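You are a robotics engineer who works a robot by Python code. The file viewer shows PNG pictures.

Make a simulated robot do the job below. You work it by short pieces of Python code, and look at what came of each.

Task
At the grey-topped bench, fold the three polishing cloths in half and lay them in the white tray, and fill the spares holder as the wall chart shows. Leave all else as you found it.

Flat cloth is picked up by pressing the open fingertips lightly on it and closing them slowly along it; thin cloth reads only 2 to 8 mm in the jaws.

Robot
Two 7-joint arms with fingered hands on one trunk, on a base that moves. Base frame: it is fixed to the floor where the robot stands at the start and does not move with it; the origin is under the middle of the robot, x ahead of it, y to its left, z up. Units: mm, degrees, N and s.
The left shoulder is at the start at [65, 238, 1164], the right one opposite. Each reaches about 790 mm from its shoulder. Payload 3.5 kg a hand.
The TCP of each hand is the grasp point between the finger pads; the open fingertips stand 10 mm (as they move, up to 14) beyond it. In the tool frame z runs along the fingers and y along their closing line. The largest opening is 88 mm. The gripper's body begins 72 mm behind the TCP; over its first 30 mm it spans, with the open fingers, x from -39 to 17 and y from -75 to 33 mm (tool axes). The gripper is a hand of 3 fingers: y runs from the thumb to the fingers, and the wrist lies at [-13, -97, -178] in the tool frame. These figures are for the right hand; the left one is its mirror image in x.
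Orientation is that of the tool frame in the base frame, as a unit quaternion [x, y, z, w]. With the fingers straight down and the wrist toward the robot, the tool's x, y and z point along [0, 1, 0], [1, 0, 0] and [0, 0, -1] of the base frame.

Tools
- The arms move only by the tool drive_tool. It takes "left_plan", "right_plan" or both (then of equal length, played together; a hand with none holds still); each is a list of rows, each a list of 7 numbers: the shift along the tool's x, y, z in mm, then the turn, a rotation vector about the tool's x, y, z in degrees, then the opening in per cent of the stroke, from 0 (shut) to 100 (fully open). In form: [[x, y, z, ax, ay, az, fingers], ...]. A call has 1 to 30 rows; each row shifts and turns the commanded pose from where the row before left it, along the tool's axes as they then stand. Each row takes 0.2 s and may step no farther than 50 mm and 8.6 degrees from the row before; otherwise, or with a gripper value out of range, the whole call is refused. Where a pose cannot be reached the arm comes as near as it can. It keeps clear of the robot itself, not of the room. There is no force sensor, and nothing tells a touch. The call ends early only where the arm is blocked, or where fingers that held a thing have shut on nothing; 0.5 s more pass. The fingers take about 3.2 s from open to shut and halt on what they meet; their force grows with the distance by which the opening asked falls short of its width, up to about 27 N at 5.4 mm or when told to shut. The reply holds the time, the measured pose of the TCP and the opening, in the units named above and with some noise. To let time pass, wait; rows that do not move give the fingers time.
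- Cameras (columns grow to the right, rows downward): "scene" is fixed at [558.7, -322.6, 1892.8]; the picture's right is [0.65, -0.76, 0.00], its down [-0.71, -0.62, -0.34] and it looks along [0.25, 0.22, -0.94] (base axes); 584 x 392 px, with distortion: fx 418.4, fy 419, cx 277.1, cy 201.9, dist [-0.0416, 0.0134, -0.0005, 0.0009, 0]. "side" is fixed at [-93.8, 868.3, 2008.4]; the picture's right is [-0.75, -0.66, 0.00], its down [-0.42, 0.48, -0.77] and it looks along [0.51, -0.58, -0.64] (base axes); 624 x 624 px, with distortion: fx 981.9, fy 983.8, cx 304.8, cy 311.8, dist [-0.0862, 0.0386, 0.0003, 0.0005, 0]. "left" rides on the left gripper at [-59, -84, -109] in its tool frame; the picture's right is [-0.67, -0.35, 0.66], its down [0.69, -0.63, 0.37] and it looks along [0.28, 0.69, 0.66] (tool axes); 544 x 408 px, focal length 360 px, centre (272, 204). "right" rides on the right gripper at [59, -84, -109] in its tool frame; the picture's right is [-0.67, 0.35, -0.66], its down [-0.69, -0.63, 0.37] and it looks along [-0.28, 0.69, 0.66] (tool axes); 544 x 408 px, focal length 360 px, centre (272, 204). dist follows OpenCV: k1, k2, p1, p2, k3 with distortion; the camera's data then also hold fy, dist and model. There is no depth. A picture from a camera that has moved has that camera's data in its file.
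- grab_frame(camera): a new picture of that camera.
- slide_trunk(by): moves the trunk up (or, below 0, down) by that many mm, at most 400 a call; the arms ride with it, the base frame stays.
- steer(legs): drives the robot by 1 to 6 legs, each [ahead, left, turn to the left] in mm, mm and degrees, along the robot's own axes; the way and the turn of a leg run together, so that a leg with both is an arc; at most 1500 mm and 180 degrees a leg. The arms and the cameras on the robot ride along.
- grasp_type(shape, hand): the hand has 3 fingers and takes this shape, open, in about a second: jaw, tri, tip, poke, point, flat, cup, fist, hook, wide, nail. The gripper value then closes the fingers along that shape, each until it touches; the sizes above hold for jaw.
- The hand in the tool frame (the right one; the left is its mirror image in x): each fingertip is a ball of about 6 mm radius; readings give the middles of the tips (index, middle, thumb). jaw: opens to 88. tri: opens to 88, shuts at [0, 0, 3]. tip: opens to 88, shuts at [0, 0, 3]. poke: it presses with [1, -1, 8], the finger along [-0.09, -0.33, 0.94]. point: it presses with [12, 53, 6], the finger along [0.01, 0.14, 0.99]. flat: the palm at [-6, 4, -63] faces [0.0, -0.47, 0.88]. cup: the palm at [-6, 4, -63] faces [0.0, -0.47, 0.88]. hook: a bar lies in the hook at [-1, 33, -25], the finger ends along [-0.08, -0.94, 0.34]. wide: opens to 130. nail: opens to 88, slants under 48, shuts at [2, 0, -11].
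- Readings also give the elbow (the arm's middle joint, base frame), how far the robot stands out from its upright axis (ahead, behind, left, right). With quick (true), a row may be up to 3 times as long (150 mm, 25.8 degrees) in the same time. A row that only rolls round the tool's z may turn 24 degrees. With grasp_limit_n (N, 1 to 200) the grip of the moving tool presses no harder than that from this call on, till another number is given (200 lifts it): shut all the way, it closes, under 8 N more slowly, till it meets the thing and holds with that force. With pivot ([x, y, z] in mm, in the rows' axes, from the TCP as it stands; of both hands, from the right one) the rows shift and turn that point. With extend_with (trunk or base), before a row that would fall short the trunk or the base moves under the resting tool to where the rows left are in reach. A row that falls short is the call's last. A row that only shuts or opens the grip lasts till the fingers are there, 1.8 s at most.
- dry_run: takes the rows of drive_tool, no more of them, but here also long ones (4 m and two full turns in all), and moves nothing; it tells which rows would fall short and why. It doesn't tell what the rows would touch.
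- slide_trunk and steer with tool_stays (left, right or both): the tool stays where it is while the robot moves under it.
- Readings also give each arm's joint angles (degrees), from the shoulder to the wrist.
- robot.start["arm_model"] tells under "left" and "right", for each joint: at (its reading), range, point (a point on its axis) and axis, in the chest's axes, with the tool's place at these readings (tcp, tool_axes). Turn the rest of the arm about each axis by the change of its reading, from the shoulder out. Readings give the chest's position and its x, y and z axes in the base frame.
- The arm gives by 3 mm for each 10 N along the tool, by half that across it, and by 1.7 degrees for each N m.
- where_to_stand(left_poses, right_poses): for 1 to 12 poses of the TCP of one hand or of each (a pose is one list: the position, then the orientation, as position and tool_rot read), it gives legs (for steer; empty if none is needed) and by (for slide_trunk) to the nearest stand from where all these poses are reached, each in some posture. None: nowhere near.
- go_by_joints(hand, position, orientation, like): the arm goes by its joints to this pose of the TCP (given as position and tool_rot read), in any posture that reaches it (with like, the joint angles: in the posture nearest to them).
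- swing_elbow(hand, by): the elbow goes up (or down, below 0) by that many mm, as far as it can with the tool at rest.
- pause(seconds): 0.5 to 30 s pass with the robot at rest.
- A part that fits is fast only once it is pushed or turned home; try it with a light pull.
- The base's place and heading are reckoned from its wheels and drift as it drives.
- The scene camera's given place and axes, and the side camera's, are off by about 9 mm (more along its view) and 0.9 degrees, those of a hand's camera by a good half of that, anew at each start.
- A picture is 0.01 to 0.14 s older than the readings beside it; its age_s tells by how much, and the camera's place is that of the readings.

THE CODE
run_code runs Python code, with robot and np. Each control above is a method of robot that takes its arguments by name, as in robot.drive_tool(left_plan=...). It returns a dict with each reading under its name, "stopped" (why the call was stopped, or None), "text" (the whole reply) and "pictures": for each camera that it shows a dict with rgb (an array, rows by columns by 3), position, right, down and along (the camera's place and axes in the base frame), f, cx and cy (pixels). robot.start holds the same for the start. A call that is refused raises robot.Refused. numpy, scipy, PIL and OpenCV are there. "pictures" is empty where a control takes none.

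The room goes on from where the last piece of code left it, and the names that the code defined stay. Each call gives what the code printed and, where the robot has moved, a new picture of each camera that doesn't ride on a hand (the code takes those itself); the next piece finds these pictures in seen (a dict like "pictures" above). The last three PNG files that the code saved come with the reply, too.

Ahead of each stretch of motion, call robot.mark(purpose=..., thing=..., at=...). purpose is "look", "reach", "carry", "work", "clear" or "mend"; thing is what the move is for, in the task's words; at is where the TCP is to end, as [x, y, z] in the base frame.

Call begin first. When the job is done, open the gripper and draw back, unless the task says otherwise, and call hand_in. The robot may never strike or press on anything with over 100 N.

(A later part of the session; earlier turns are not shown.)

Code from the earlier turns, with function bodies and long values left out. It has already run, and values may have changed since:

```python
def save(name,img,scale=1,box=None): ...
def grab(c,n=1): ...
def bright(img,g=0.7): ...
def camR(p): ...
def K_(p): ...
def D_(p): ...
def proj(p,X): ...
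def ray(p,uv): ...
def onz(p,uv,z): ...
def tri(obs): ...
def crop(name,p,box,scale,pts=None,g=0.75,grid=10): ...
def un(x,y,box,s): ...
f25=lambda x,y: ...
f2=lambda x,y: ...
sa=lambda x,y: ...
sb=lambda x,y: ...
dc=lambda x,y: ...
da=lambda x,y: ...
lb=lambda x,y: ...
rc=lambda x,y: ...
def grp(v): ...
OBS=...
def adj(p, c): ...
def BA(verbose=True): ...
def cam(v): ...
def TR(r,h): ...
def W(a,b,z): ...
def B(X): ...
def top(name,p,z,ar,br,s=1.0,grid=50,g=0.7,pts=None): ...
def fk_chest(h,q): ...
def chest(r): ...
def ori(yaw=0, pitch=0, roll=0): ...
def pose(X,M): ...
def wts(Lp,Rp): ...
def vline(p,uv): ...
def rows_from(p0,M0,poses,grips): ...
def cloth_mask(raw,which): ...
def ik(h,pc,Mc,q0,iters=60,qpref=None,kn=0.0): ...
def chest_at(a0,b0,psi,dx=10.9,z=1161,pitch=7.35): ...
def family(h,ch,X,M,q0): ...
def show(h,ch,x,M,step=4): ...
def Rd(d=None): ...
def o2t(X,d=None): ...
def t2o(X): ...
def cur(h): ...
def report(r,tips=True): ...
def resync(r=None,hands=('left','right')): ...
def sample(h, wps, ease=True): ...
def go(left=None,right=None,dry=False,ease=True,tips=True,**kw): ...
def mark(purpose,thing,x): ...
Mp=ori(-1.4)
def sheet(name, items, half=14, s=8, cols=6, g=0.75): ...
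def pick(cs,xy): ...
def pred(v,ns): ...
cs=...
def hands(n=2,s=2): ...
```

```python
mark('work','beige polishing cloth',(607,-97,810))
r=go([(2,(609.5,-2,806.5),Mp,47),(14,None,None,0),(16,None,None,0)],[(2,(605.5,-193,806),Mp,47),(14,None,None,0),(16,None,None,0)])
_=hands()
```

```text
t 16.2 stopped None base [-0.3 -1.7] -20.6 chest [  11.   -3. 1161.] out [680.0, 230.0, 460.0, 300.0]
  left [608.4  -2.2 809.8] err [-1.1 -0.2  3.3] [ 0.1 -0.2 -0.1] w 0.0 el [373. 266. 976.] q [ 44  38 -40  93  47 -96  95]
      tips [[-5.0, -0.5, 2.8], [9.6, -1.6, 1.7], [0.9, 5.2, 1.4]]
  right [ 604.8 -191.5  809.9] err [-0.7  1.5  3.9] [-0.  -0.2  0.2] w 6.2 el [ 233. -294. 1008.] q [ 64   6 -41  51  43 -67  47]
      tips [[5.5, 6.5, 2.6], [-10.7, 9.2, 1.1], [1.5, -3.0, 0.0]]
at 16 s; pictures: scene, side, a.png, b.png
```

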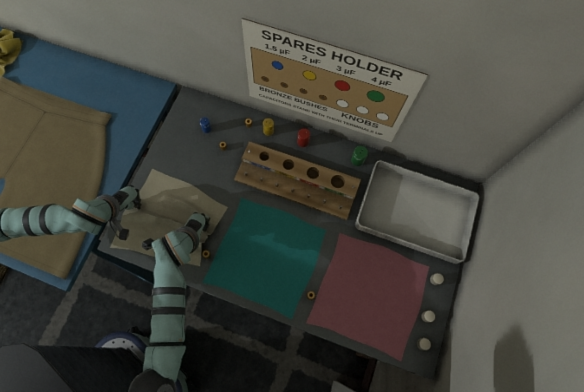

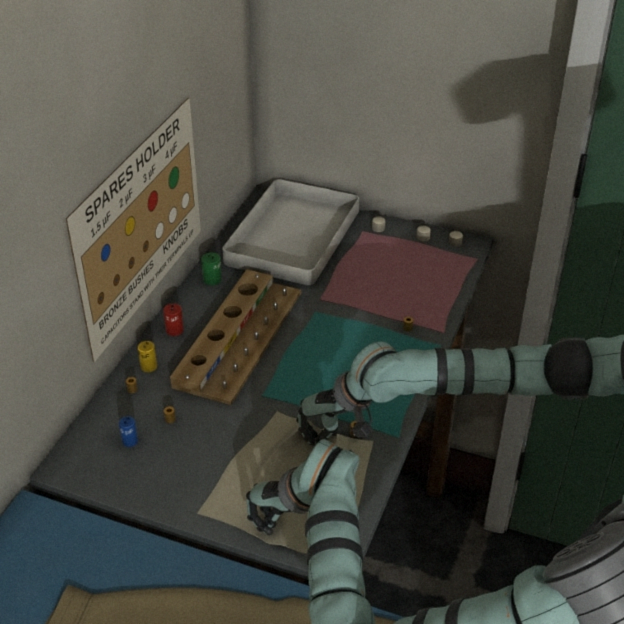

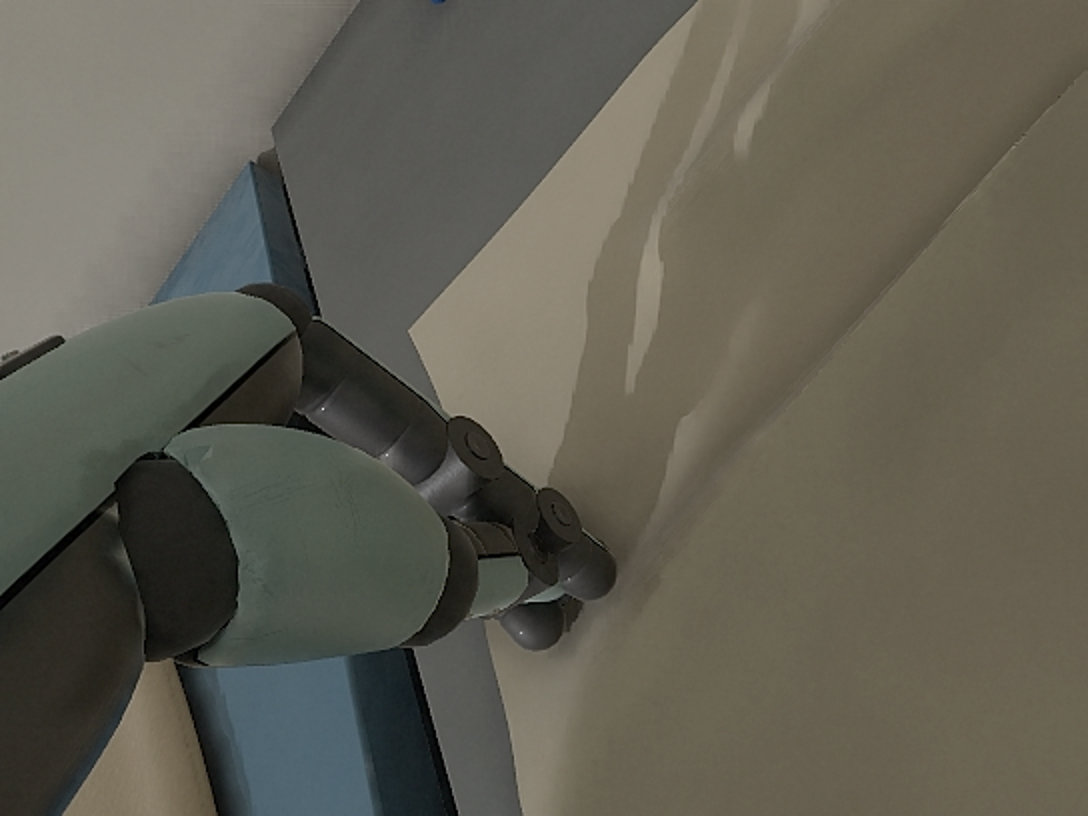

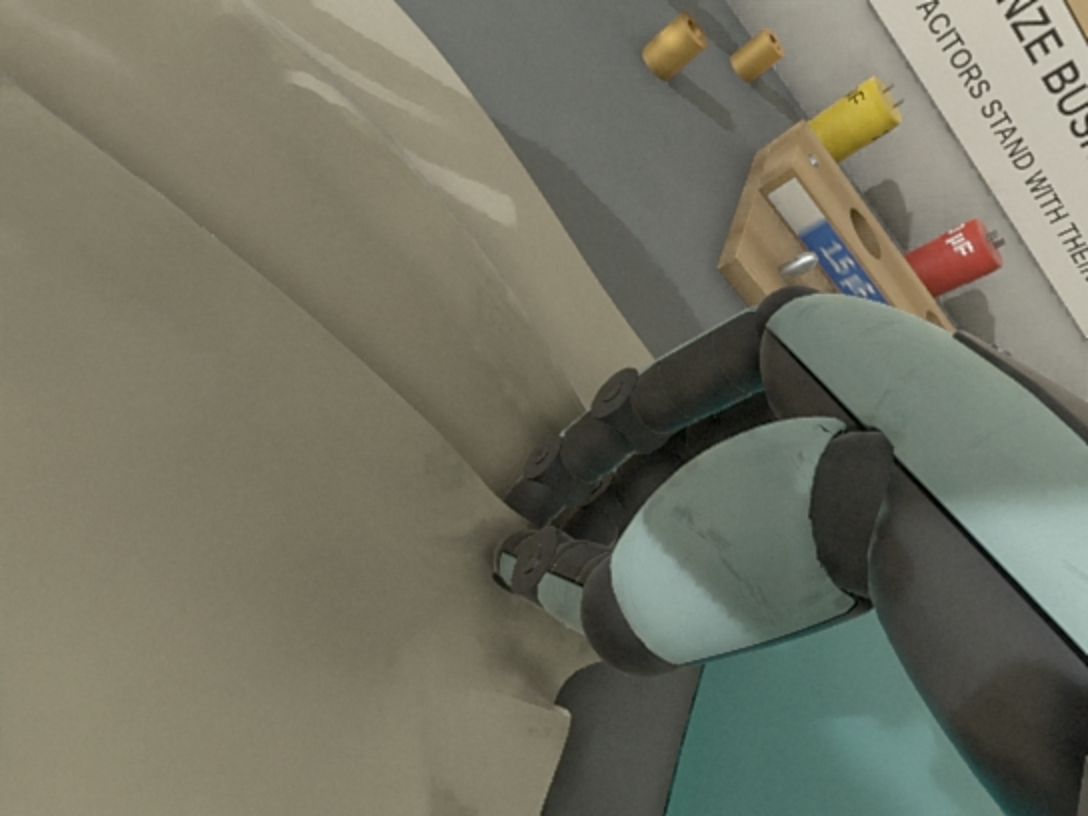

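```python
Sc=cam('S');Dc=cam('D')
def fixed(n=4):
    s=dict(cam('S'));d=dict(cam('D'))
    s['rgb']=grab('scene',n)['rgb'];d['rgb']=grab('side',n)['rgb']; return s,d
s,d=fixed()
top('a.png',s,801,(440,780),(-290,90),3,20,g=0.6)
top('b.png',d,801,(440,780),(-290,90),3,20,g=0.6)
```

```text
at 19 s; pictures: a.png, b.png
```

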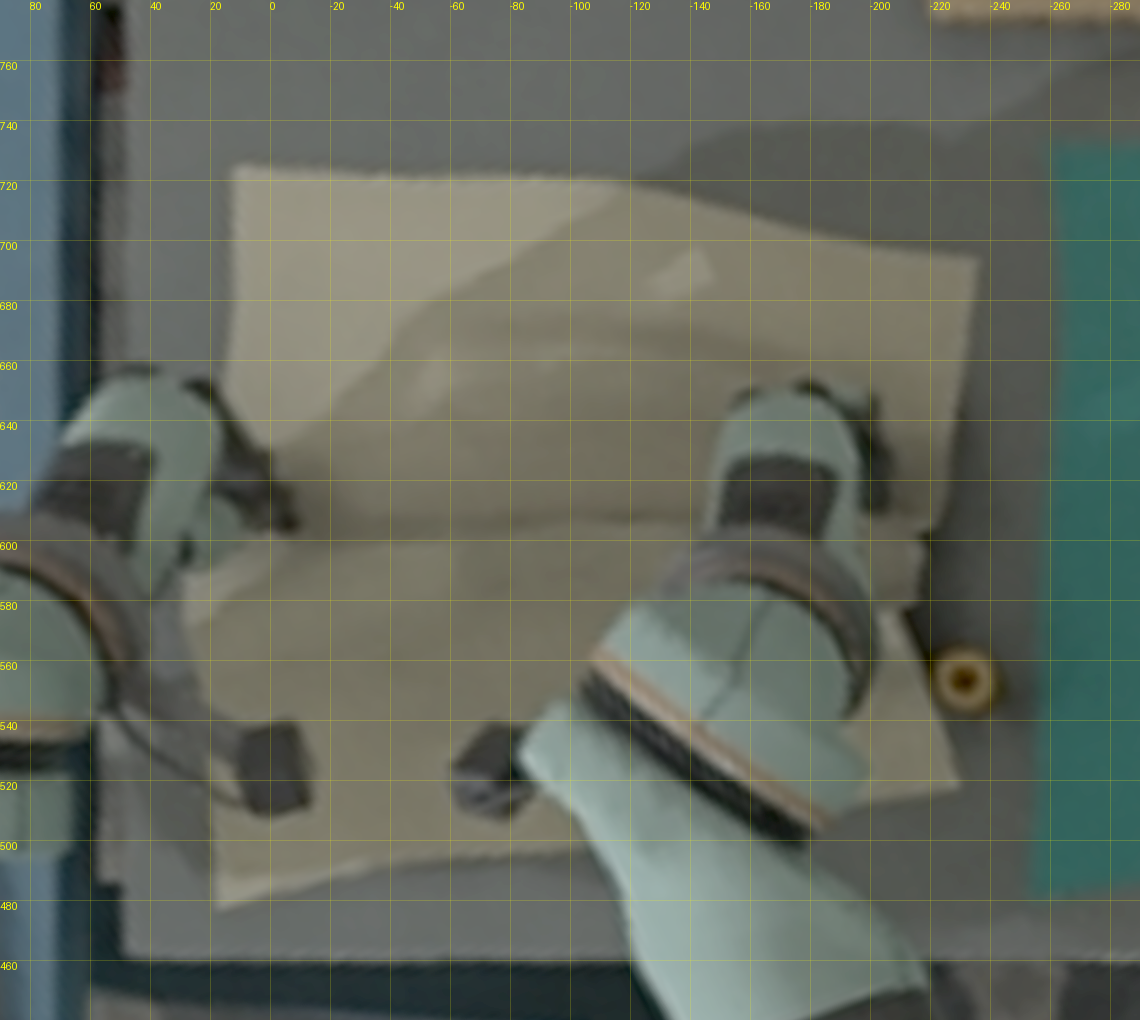

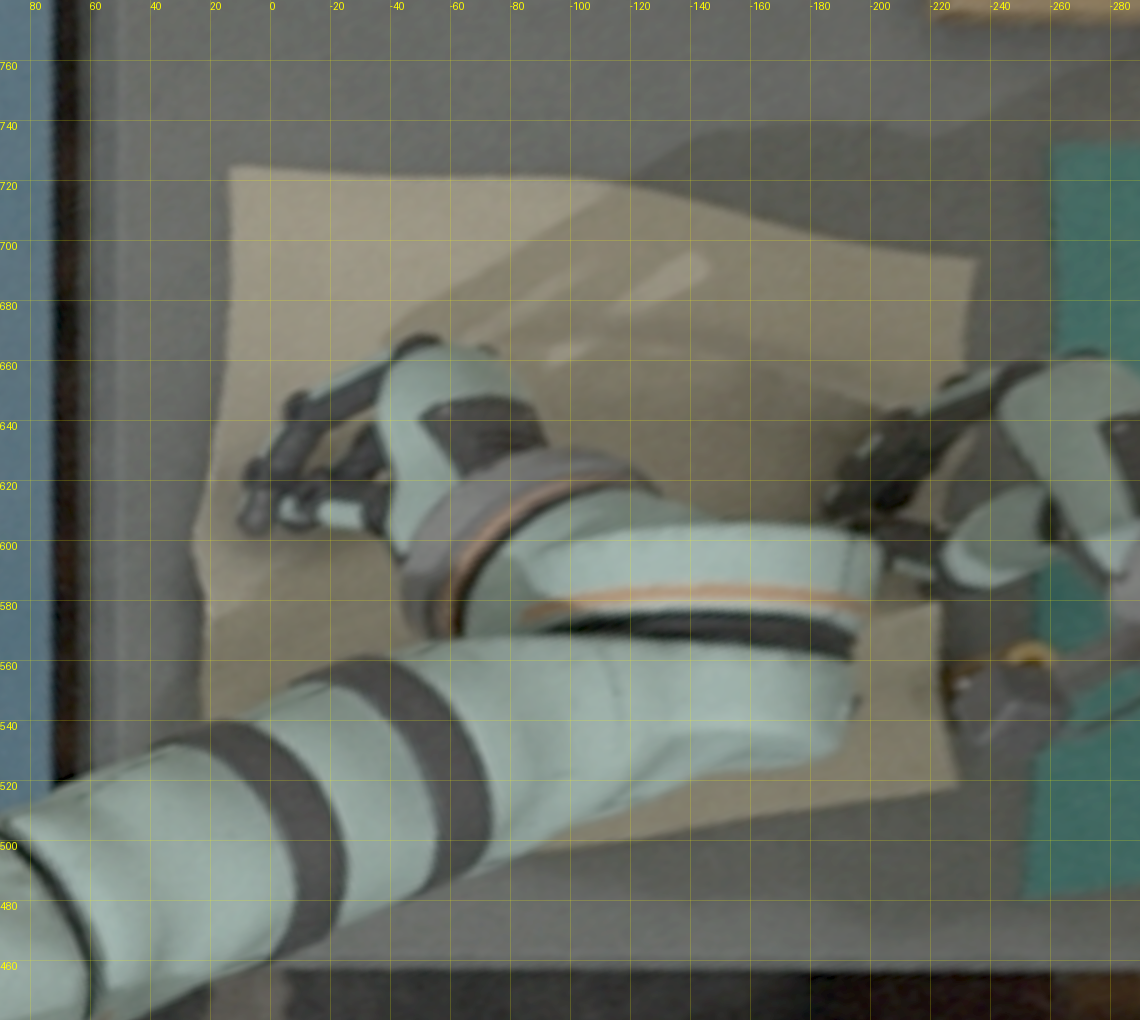

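```python
mark('mend','beige polishing cloth',(601,-8,810))
Ml=ori(0)
r=go(left=[(2,(608,-3,820),Mp,0),(10,(602,-8,820),Ml,68),(12,(602,-8,814),Ml,68),(15,(602,-8,805.5),Ml,68)])
r=go(left=[(16,(602,-8,804.5),Ml,0),(18,(602,-8,805),Ml,0)],ease=False)
_=hands()
```

```text
t 22.1 stopped None base [-0.3 -1.7] -20.6 chest [  10.   -3. 1161.] out [680.0, 230.0, 450.0, 300.0]
  left [601.   -7.2 810.5] err [-1.   0.8  5. ] [ 0.1 -0.3  0. ] w 58.5 el [370. 260. 971.] q [  43   36  -40   94   47 -100   98]
      tips [[-4.5, 36.3, 2.7], [9.3, 36.9, 2.8], [0.0, -36.9, 2.7]]
  right [ 604.6 -191.7  809.9] err [-0.9  1.3  3.9] [-0.  -0.2  0.2] w 6.2 el [ 233. -294. 1008.] q [ 64   6 -41  50  43 -67  47]
      tips [[5.5, 6.5, 2.6], [-10.7, 9.2, 1.1], [1.5, -3.0, 0.0]]
t 32.5 stopped None base [-0.3 -1.7] -20.6 chest [  10.   -3. 1161.] out [680.0, 230.0, 450.0, 300.0]
  left [601.9  -7.4 810.4] err [-0.1  0.6  5.4] [-0.2 -0.4  0.1] w 0.0 el [370. 260. 971.] q [ 43  36 -40  94  46 -99  98]
      tips [[-5.1, 1.8, 5.1], [8.3, 6.3, 1.3], [1.9, 5.3, -0.3]]
  right [ 605.  -191.2  810.6] err [-0.5  1.8  4.6] [-0.  -0.2  0.2] w 4.3 el [ 233. -294. 1008.] q [ 64   6 -41  50  43 -67  47]
      tips [[5.5, 7.3, 3.4], [-8.6, 6.5, 1.8], [-0.1, -2.4, -0.2]]
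at 33 s; pictures: scene, side, a.png, b.png
```

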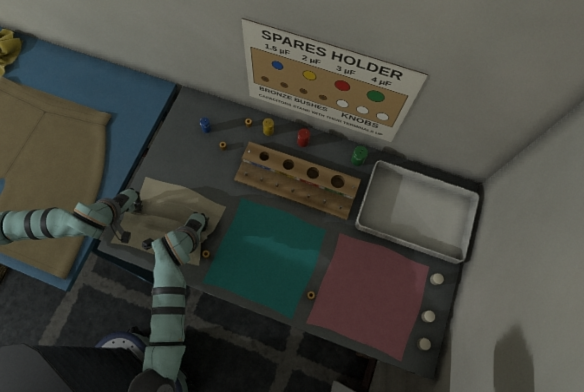

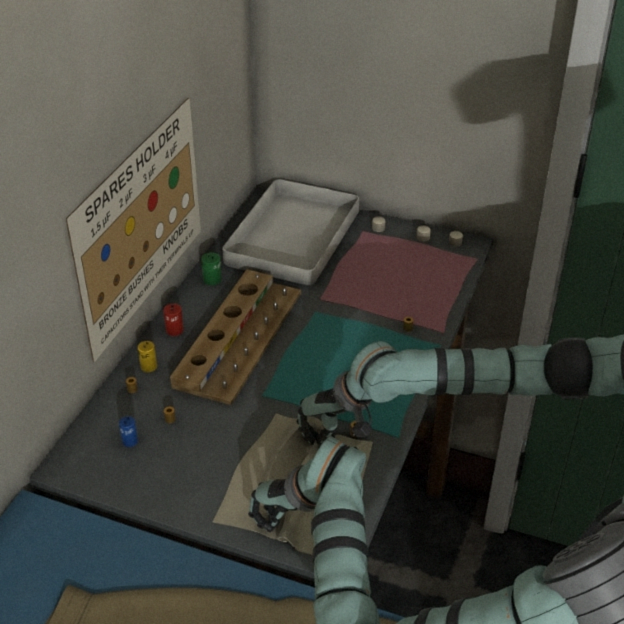

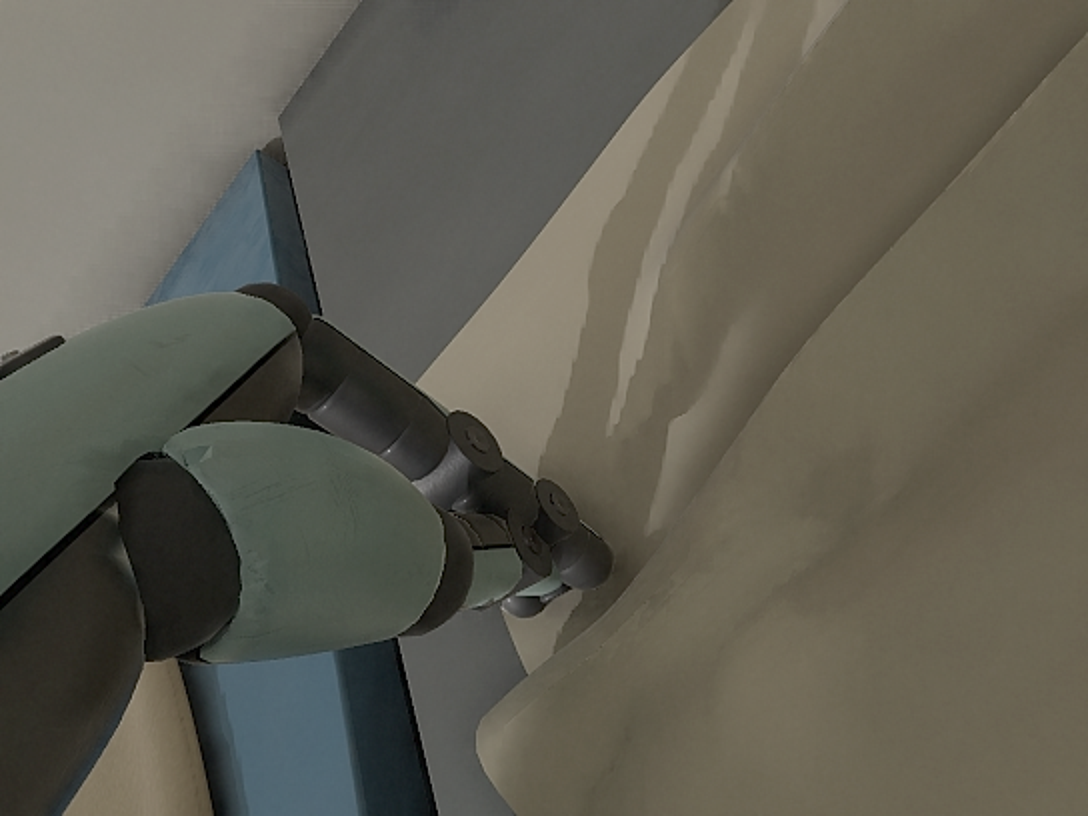

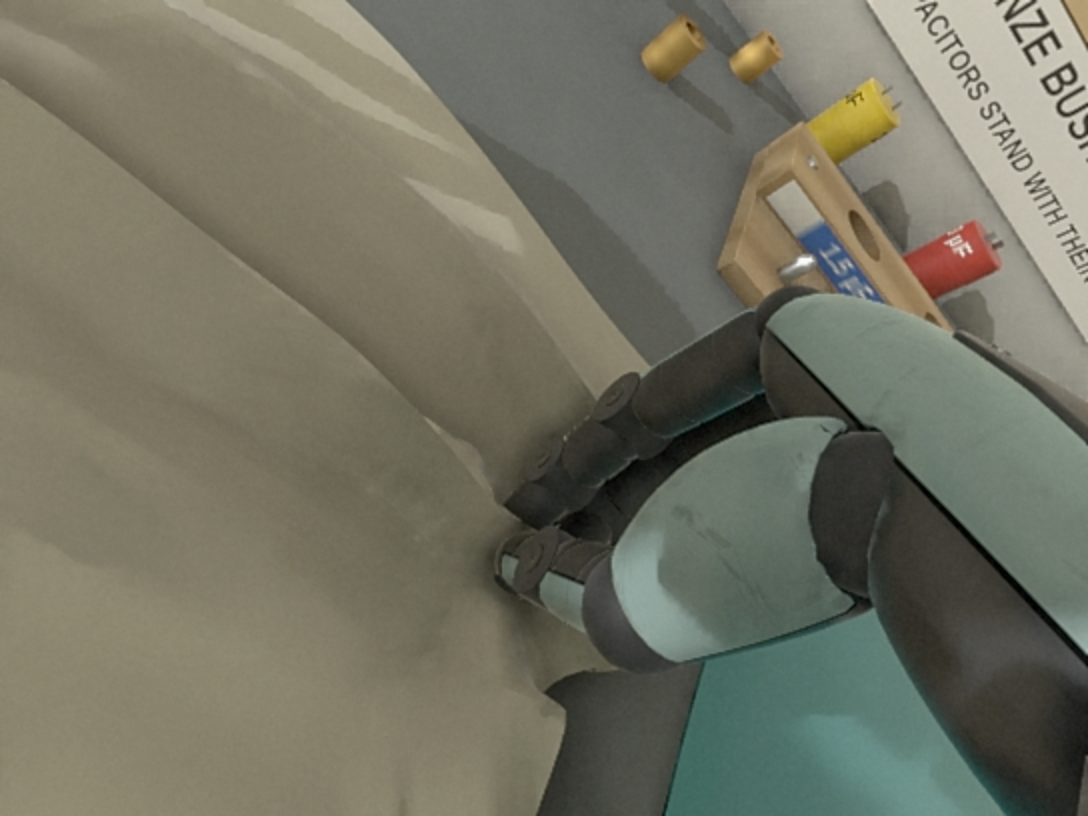

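```python
s,d=fixed()
top('a.png',s,801,(440,780),(-290,90),3,20,g=0.6)
top('b.png',d,801,(440,780),(-290,90),3,20,g=0.6)
Lh=grab('left',4)
crop('c.png',Lh,(200,200,400,408),6,g=0.55,grid=20)
print(r['text'])
```

```text
clock: 32.5
left_position: [566.0, 204.8, 810.4]
left_tool_rot: [0.569, 0.823, 0.002, 0.003]
left_grip_width: 0.0
left_shape: jaw
left_fingertips: [[-5.1, 1.8, 5.1], [8.3, 6.3, 1.3], [1.9, 5.3, -0.3]]
left_joint angles: [43.4, 36.3, -39.9, 93.7, 46.5, -99.3, 98.0]
left_elbow: [255.0, 374.0, 971.0]
right_position: [633.6, 33.9, 810.6]
right_tool_rot: [0.578, 0.816, 0.001, 0.001]
right_grip_width: 4.3
right_shape: jaw
right_fingertips: [[5.5, 7.3, 3.4], [-8.6, 6.5, 1.8], [-0.1, -2.4, -0.2]]
right_joint angles: [64.5, 5.6, -40.7, 50.4, 42.9, -67.0, 46.9]
right_elbow: [321.0, -193.0, 1008.0]
left joints allow a turn about the tool's z of: [140.0, -90.0]
trunk travel left (down, up): [-238.0, 217.0]
robot x, y, heading: [0.3, -1.7, 0.0]
stands out: [680.0, 230.0, 450.0, 300.0]
chest position: [10.7, 1.2, 1160.7]
chest axes: [[0.9918, -0.0001, -0.1279], [0.0, 1.0, -0.0011], [0.1279, 0.001, 0.9918]]
at 36 s; pictures: a.png, b.png, c.png
```

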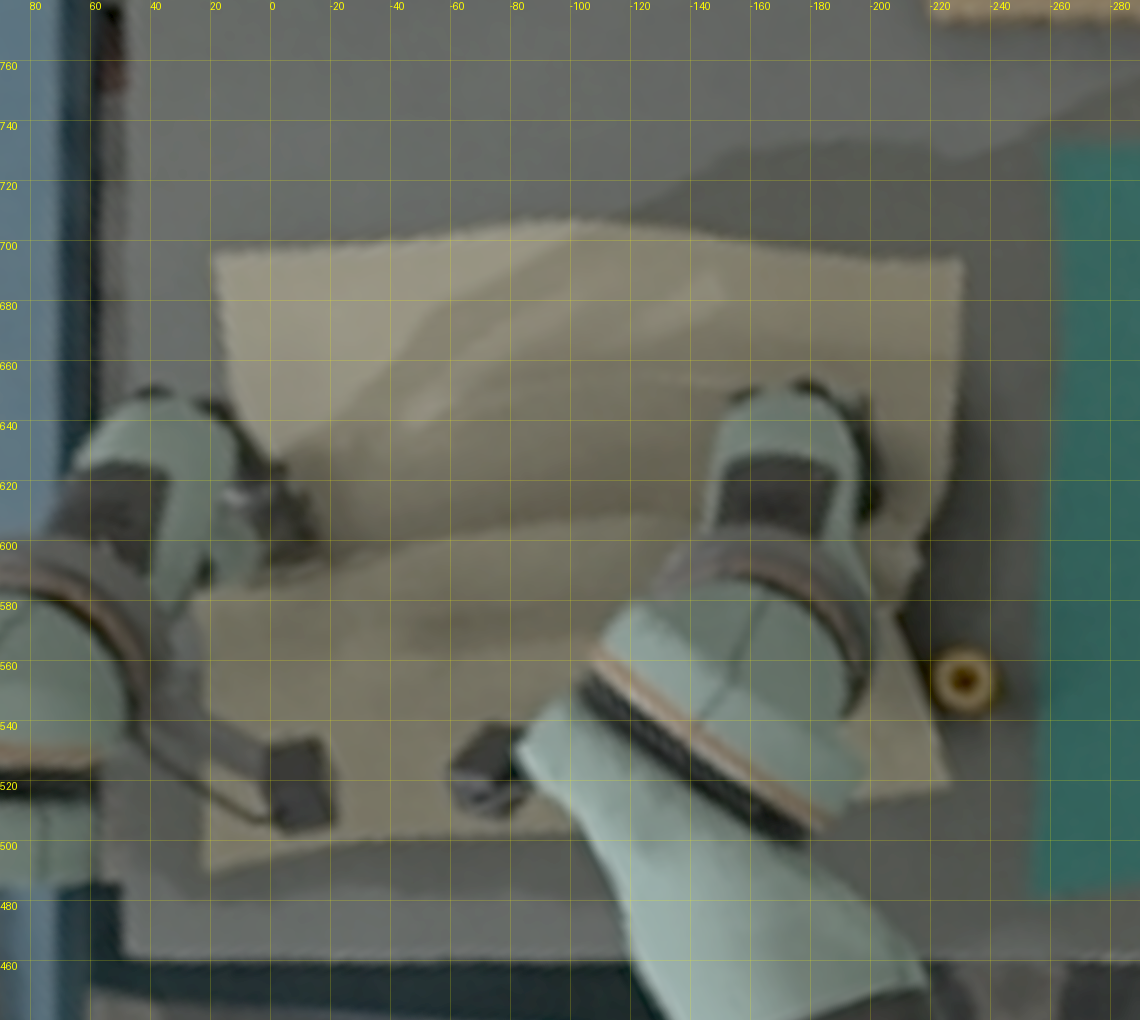

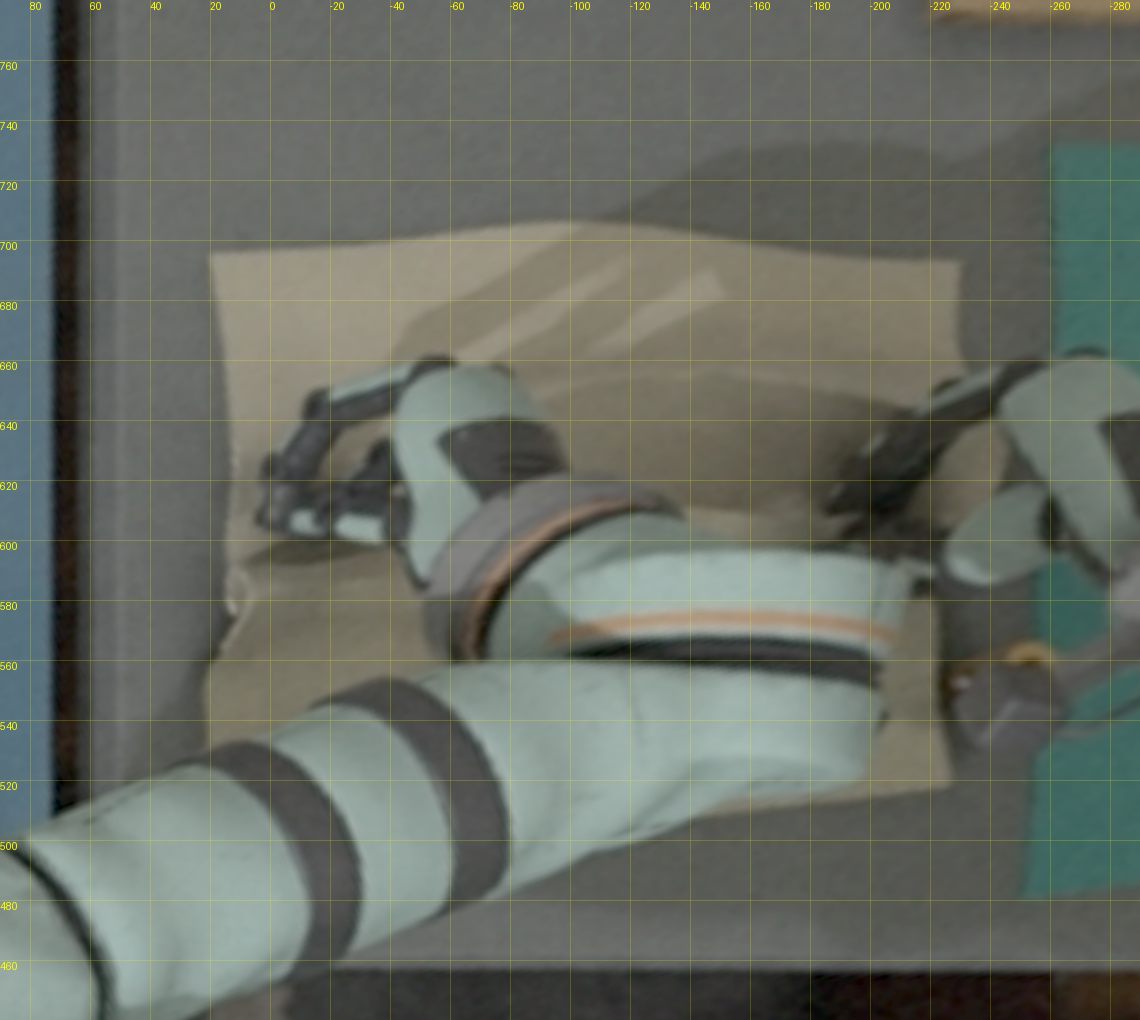

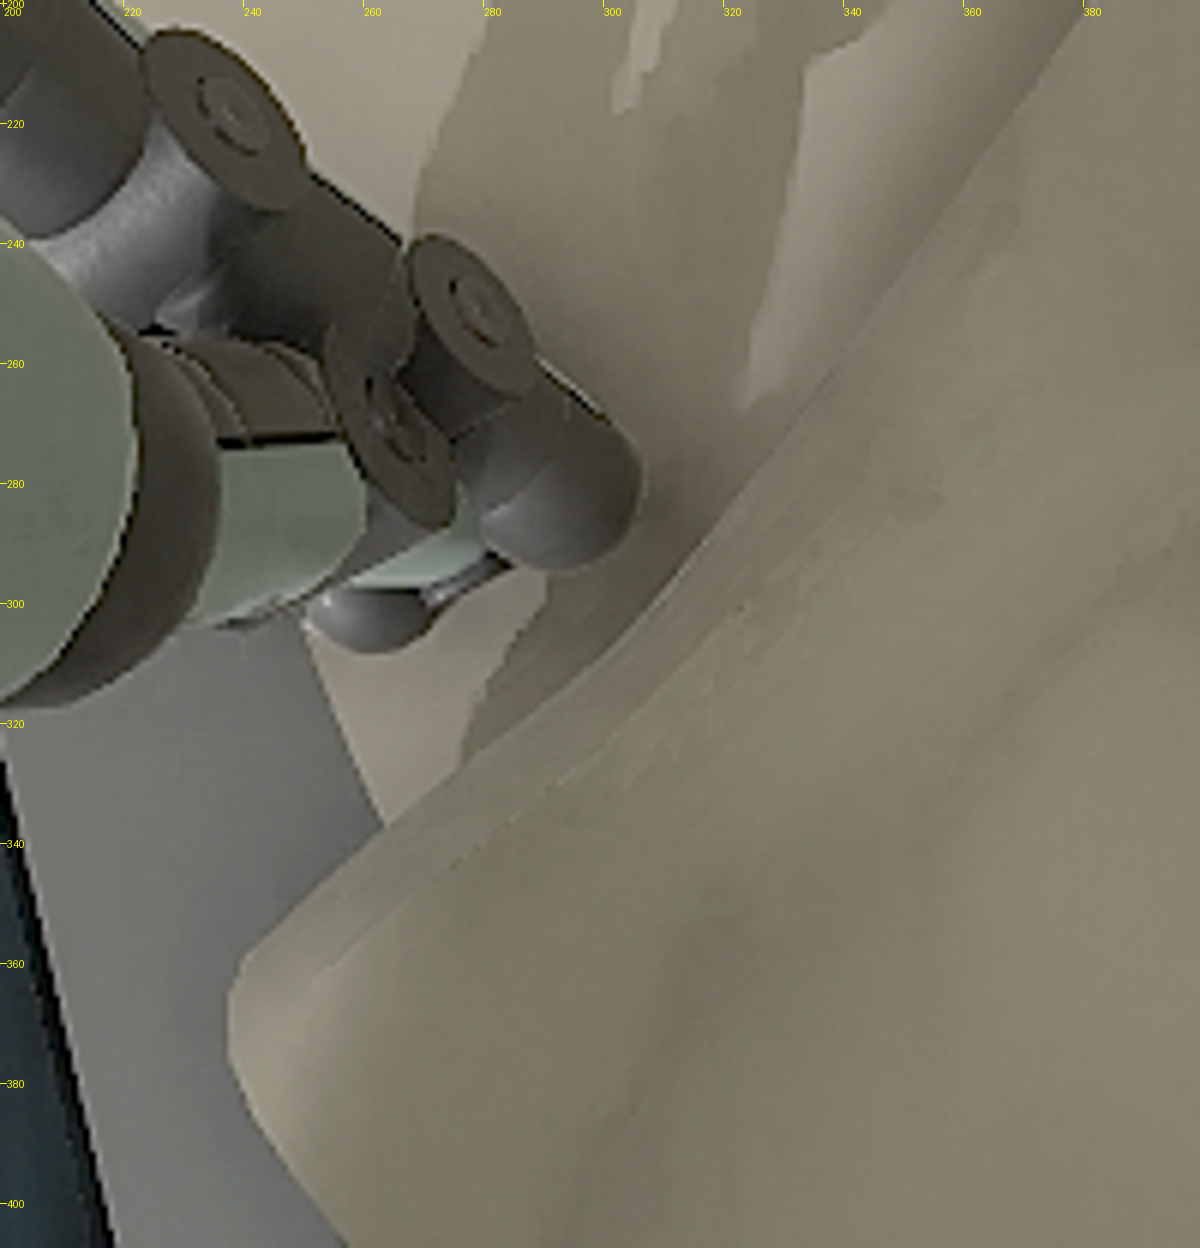

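```python
mark('mend','beige polishing cloth',(574,-8,810))
Ml=ori(8)
r=go(left=[(3,(598,-8,836),None,0),(10,(574,-9,834),Ml,52),(14,(574,-9,812),Ml,52),(16,(574,-9,807),Ml,52)])
Lh=grab('left',2); save('c.png',bright(Lh['rgb']),2)
```

```text
t 40.1 stopped None base [-0.3 -1.7] -20.6 chest [  10.   -3. 1161.] out [680.0, 230.0, 440.0, 300.0]
  left [572.8  -8.7 810.7] err [-1.2  0.3  3.7] [-0.  -0.3  0.1] w 44.9 el [359. 252. 955.] q [  41   33  -39   98   47 -112  111]
      tips [[-4.7, 28.5, 2.2], [8.7, 29.6, 3.5], [1.4, -29.5, 2.6]]
  right [ 604.9 -191.2  810.6] err [-0.6  1.8  4.6] [-0.  -0.2  0.2] w 4.3 el [ 233. -293. 1009.] q [ 65   6 -41  50  43 -67  47]
      tips [[5.5, 7.3, 3.4], [-8.6, 6.5, 1.8], [-0.1, -2.4, -0.2]]
at 40 s; pictures: scene, side, c.png
```

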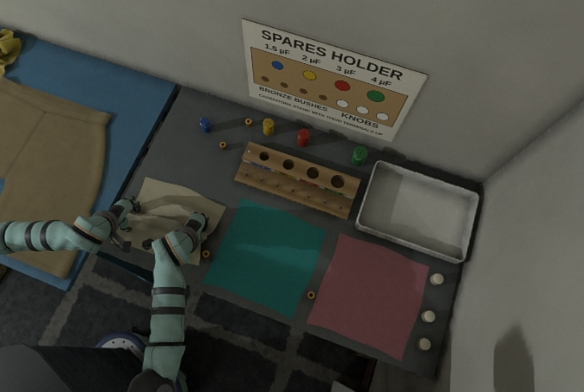

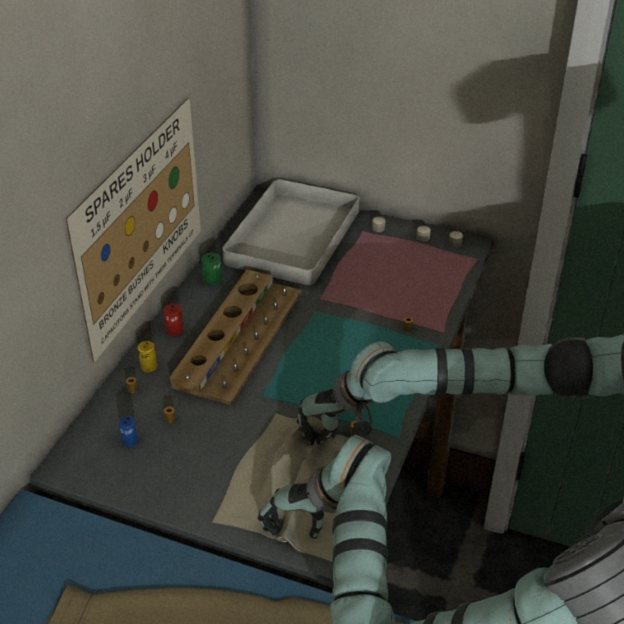

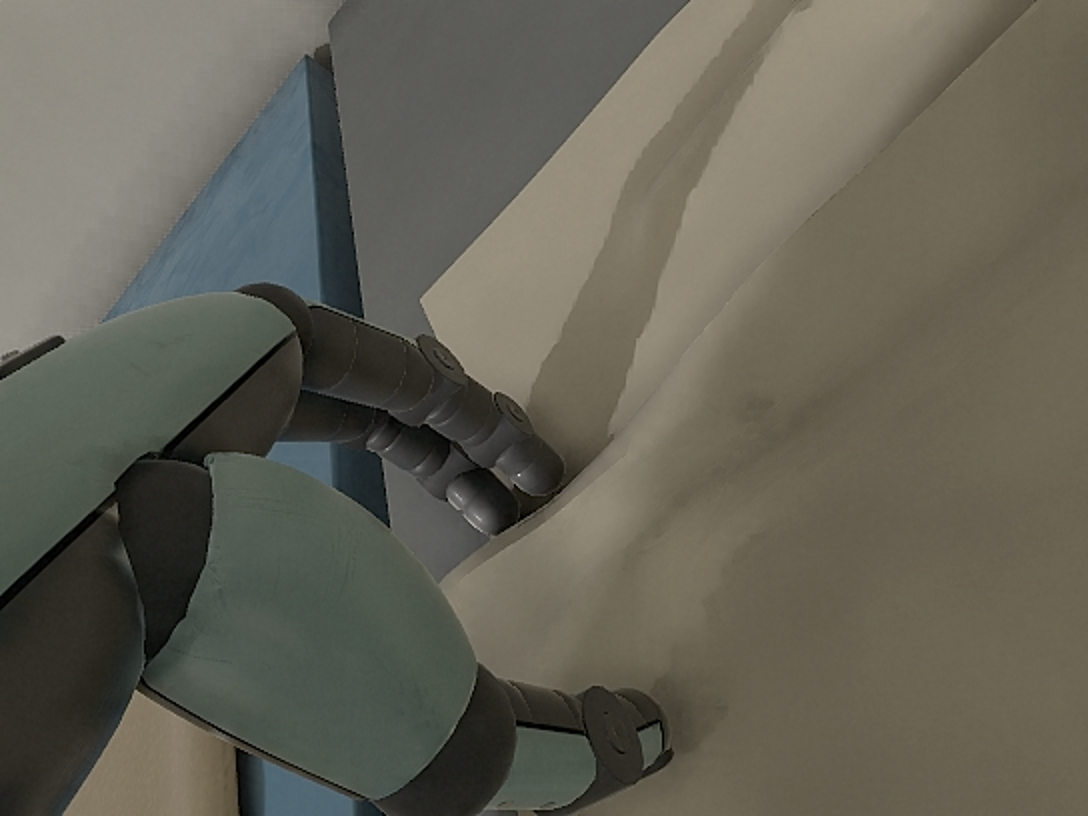

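```python
mark('work','beige polishing cloth',(574,-9,810))
r=go(left=[(4,(574,-9,807),Ml,0),(5,None,None,0)],ease=False)
_=hands()
```

```text
t 42.2 stopped None base [-0.3 -1.7] -20.6 chest [  10.   -3. 1161.] out [680.0, 230.0, 440.0, 300.0]
  left [573.   -8.6 810.9] err [-1.   0.4  3.9] [-0.1 -0.2  0.2] w 8.7 el [359. 252. 956.] q [  41   33  -39   98   47 -112  111]
      tips [[-7.3, 8.1, 3.4], [7.1, 11.5, 2.5], [-2.0, -3.4, -0.7]]
  right [ 604.9 -191.2  810.6] err [-0.6  1.8  4.6] [-0.  -0.2  0.2] w 4.3 el [ 233. -293. 1009.] q [ 65   6 -41  50  43 -67  47]
      tips [[5.5, 7.3, 3.4], [-8.6, 6.5, 1.8], [-0.1, -2.4, -0.2]]
at 42 s; pictures: scene, side, a.png, b.png
```

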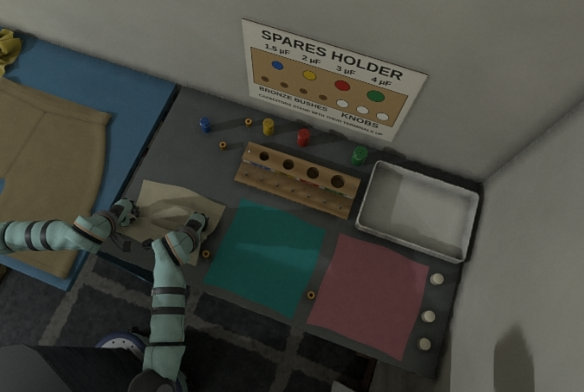

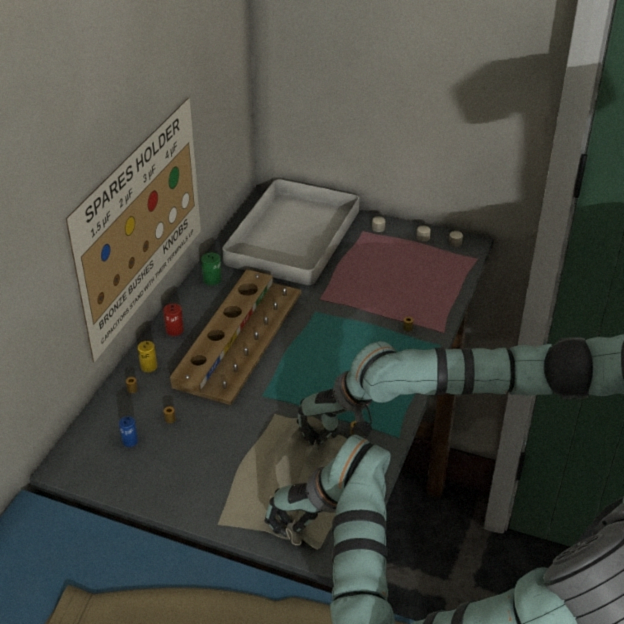

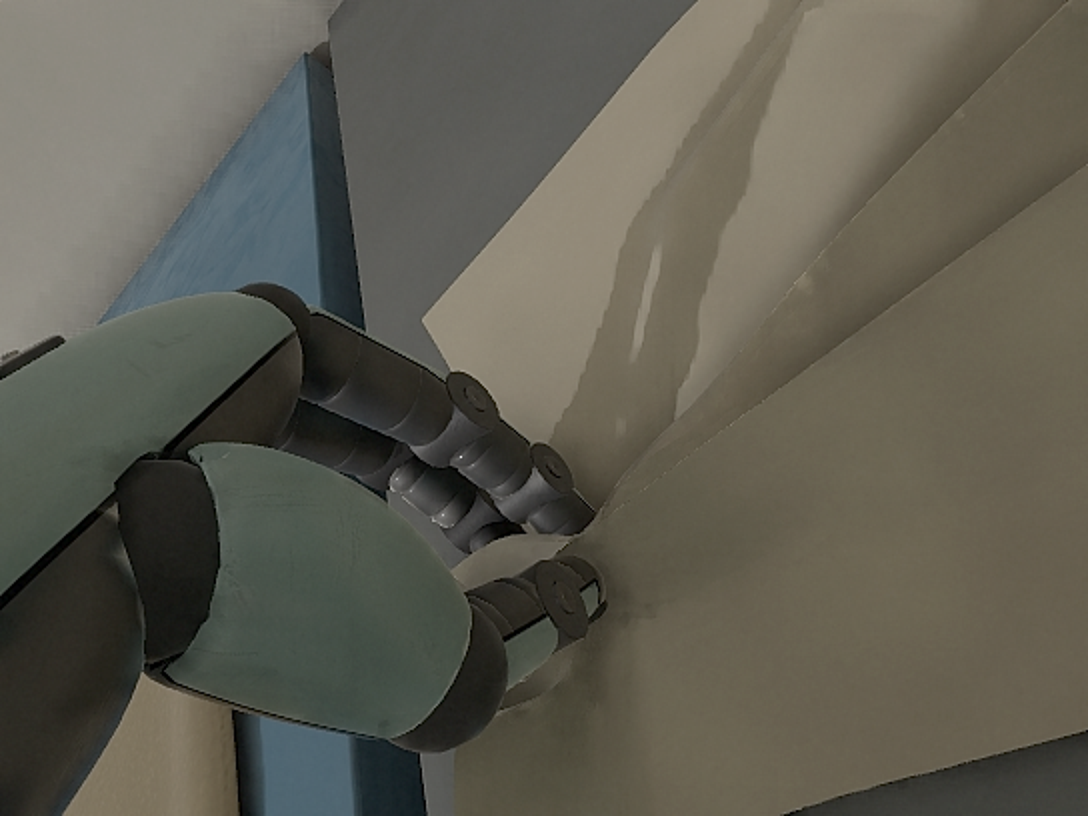

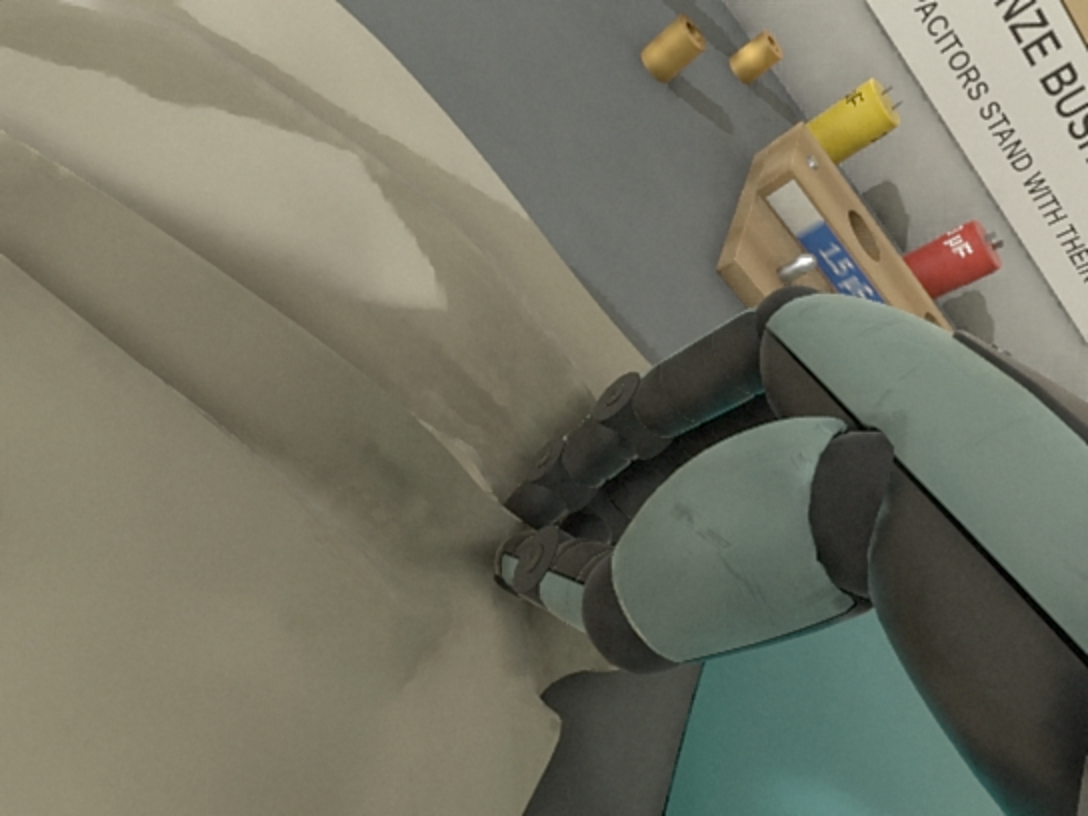

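```python
s,d=fixed()
top('a.png',s,801,(440,780),(-290,90),3,20,g=0.6)
top('b.png',d,801,(440,780),(-290,90),3,20,g=0.6)
```

```text
at 42 s; pictures: a.png, b.png
```

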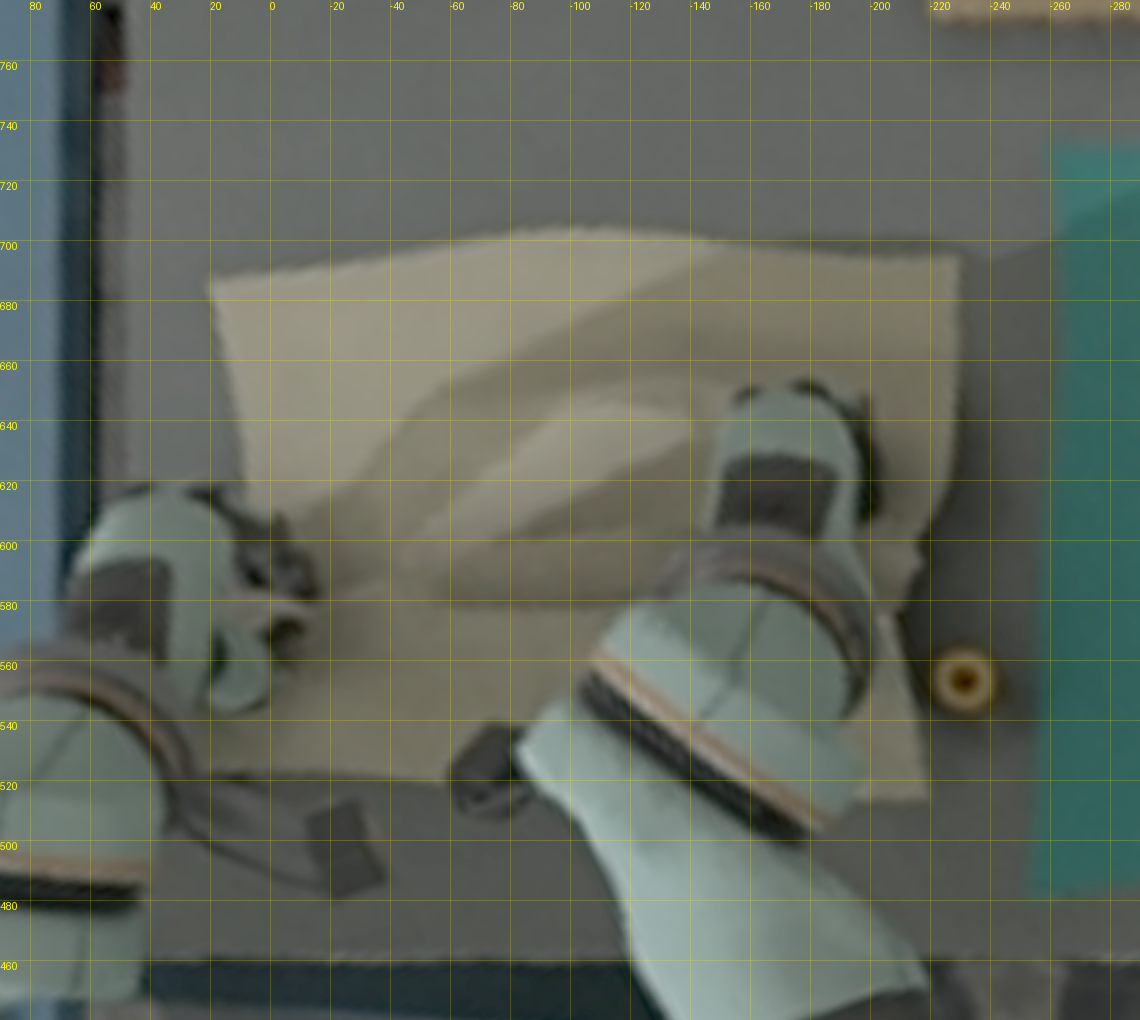

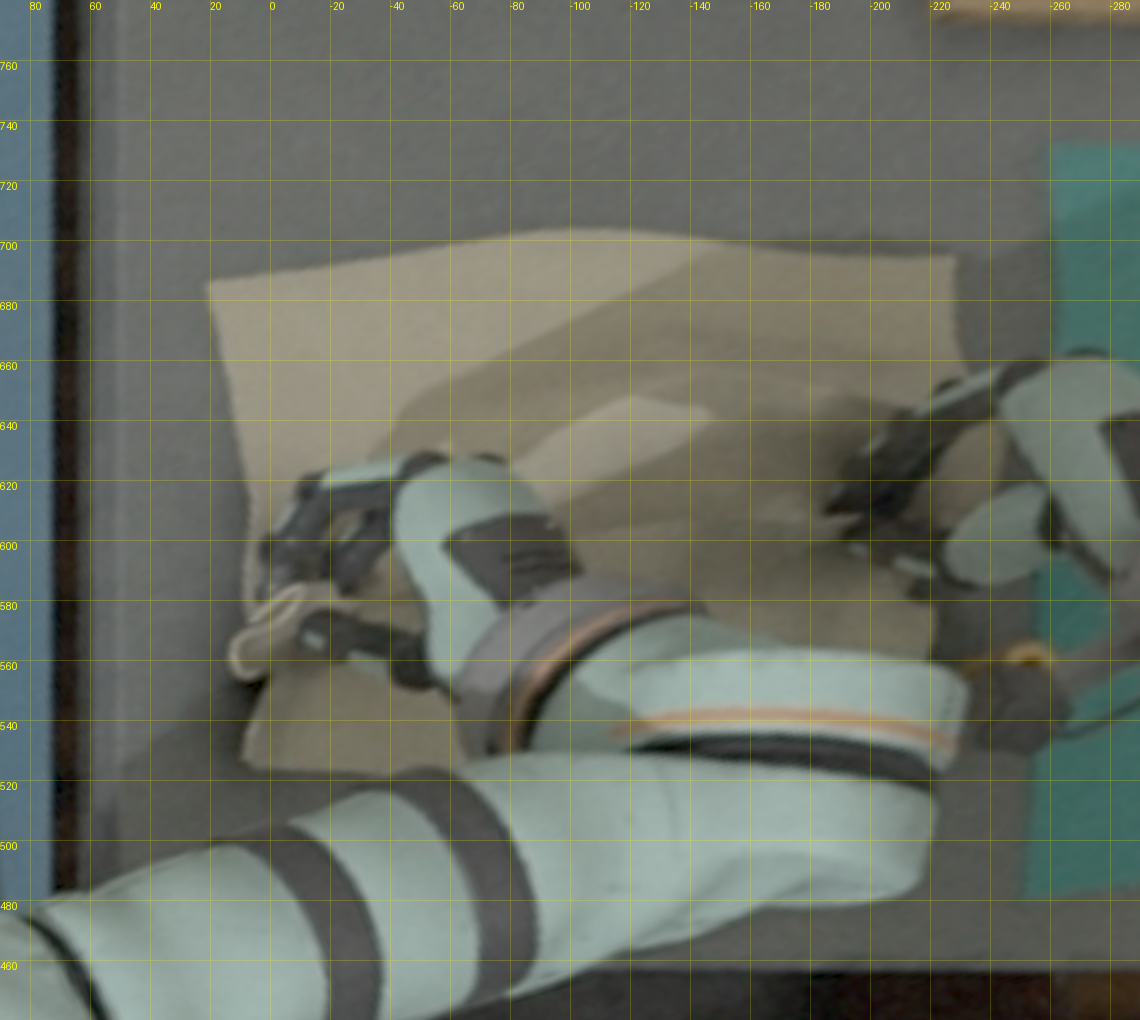

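```python
mark('work','beige polishing cloth',(580,-100,950))
r=go([(3,(575,-9,830),None,0),(12,(580,-9,950),ori(0),0)],[(3,(603,-192,830),None,0),(12,(580,-194,950),ori(0),0)])
s,d=fixed()
a,b=hands()
crop('c.png',d,(200,380,420,600),5,g=0.6)
```

```text
t 45.0 stopped None base [-0.3 -1.7] -20.6 chest [  12.   -4. 1161.] out [650.0, 230.0, 440.0, 310.0]
  left [579.4  -8.6 951.5] err [-0.6  0.4  1.5] [0.  0.  0.1] w 1.4 el [ 395.  246. 1000.] q [  50   36  -27  109   73 -135  112]
      tips [[-6.2, 8.5, 4.0], [10.8, 4.1, 1.4], [-1.4, -1.9, -0.1]]
  right [ 578.8 -193.3  952.7] err [-1.2  0.7  2.7] [-0.1 -0.2 -0.2] w 4.1 el [ 238. -332. 1036.] q [ 68  13 -34  75  59 -98  60]
      tips [[5.5, 7.3, 3.4], [-9.5, 6.9, 1.8], [0.2, -2.0, -0.2]]
at 46 s; pictures: scene, side, a.png, b.png, c.png
```

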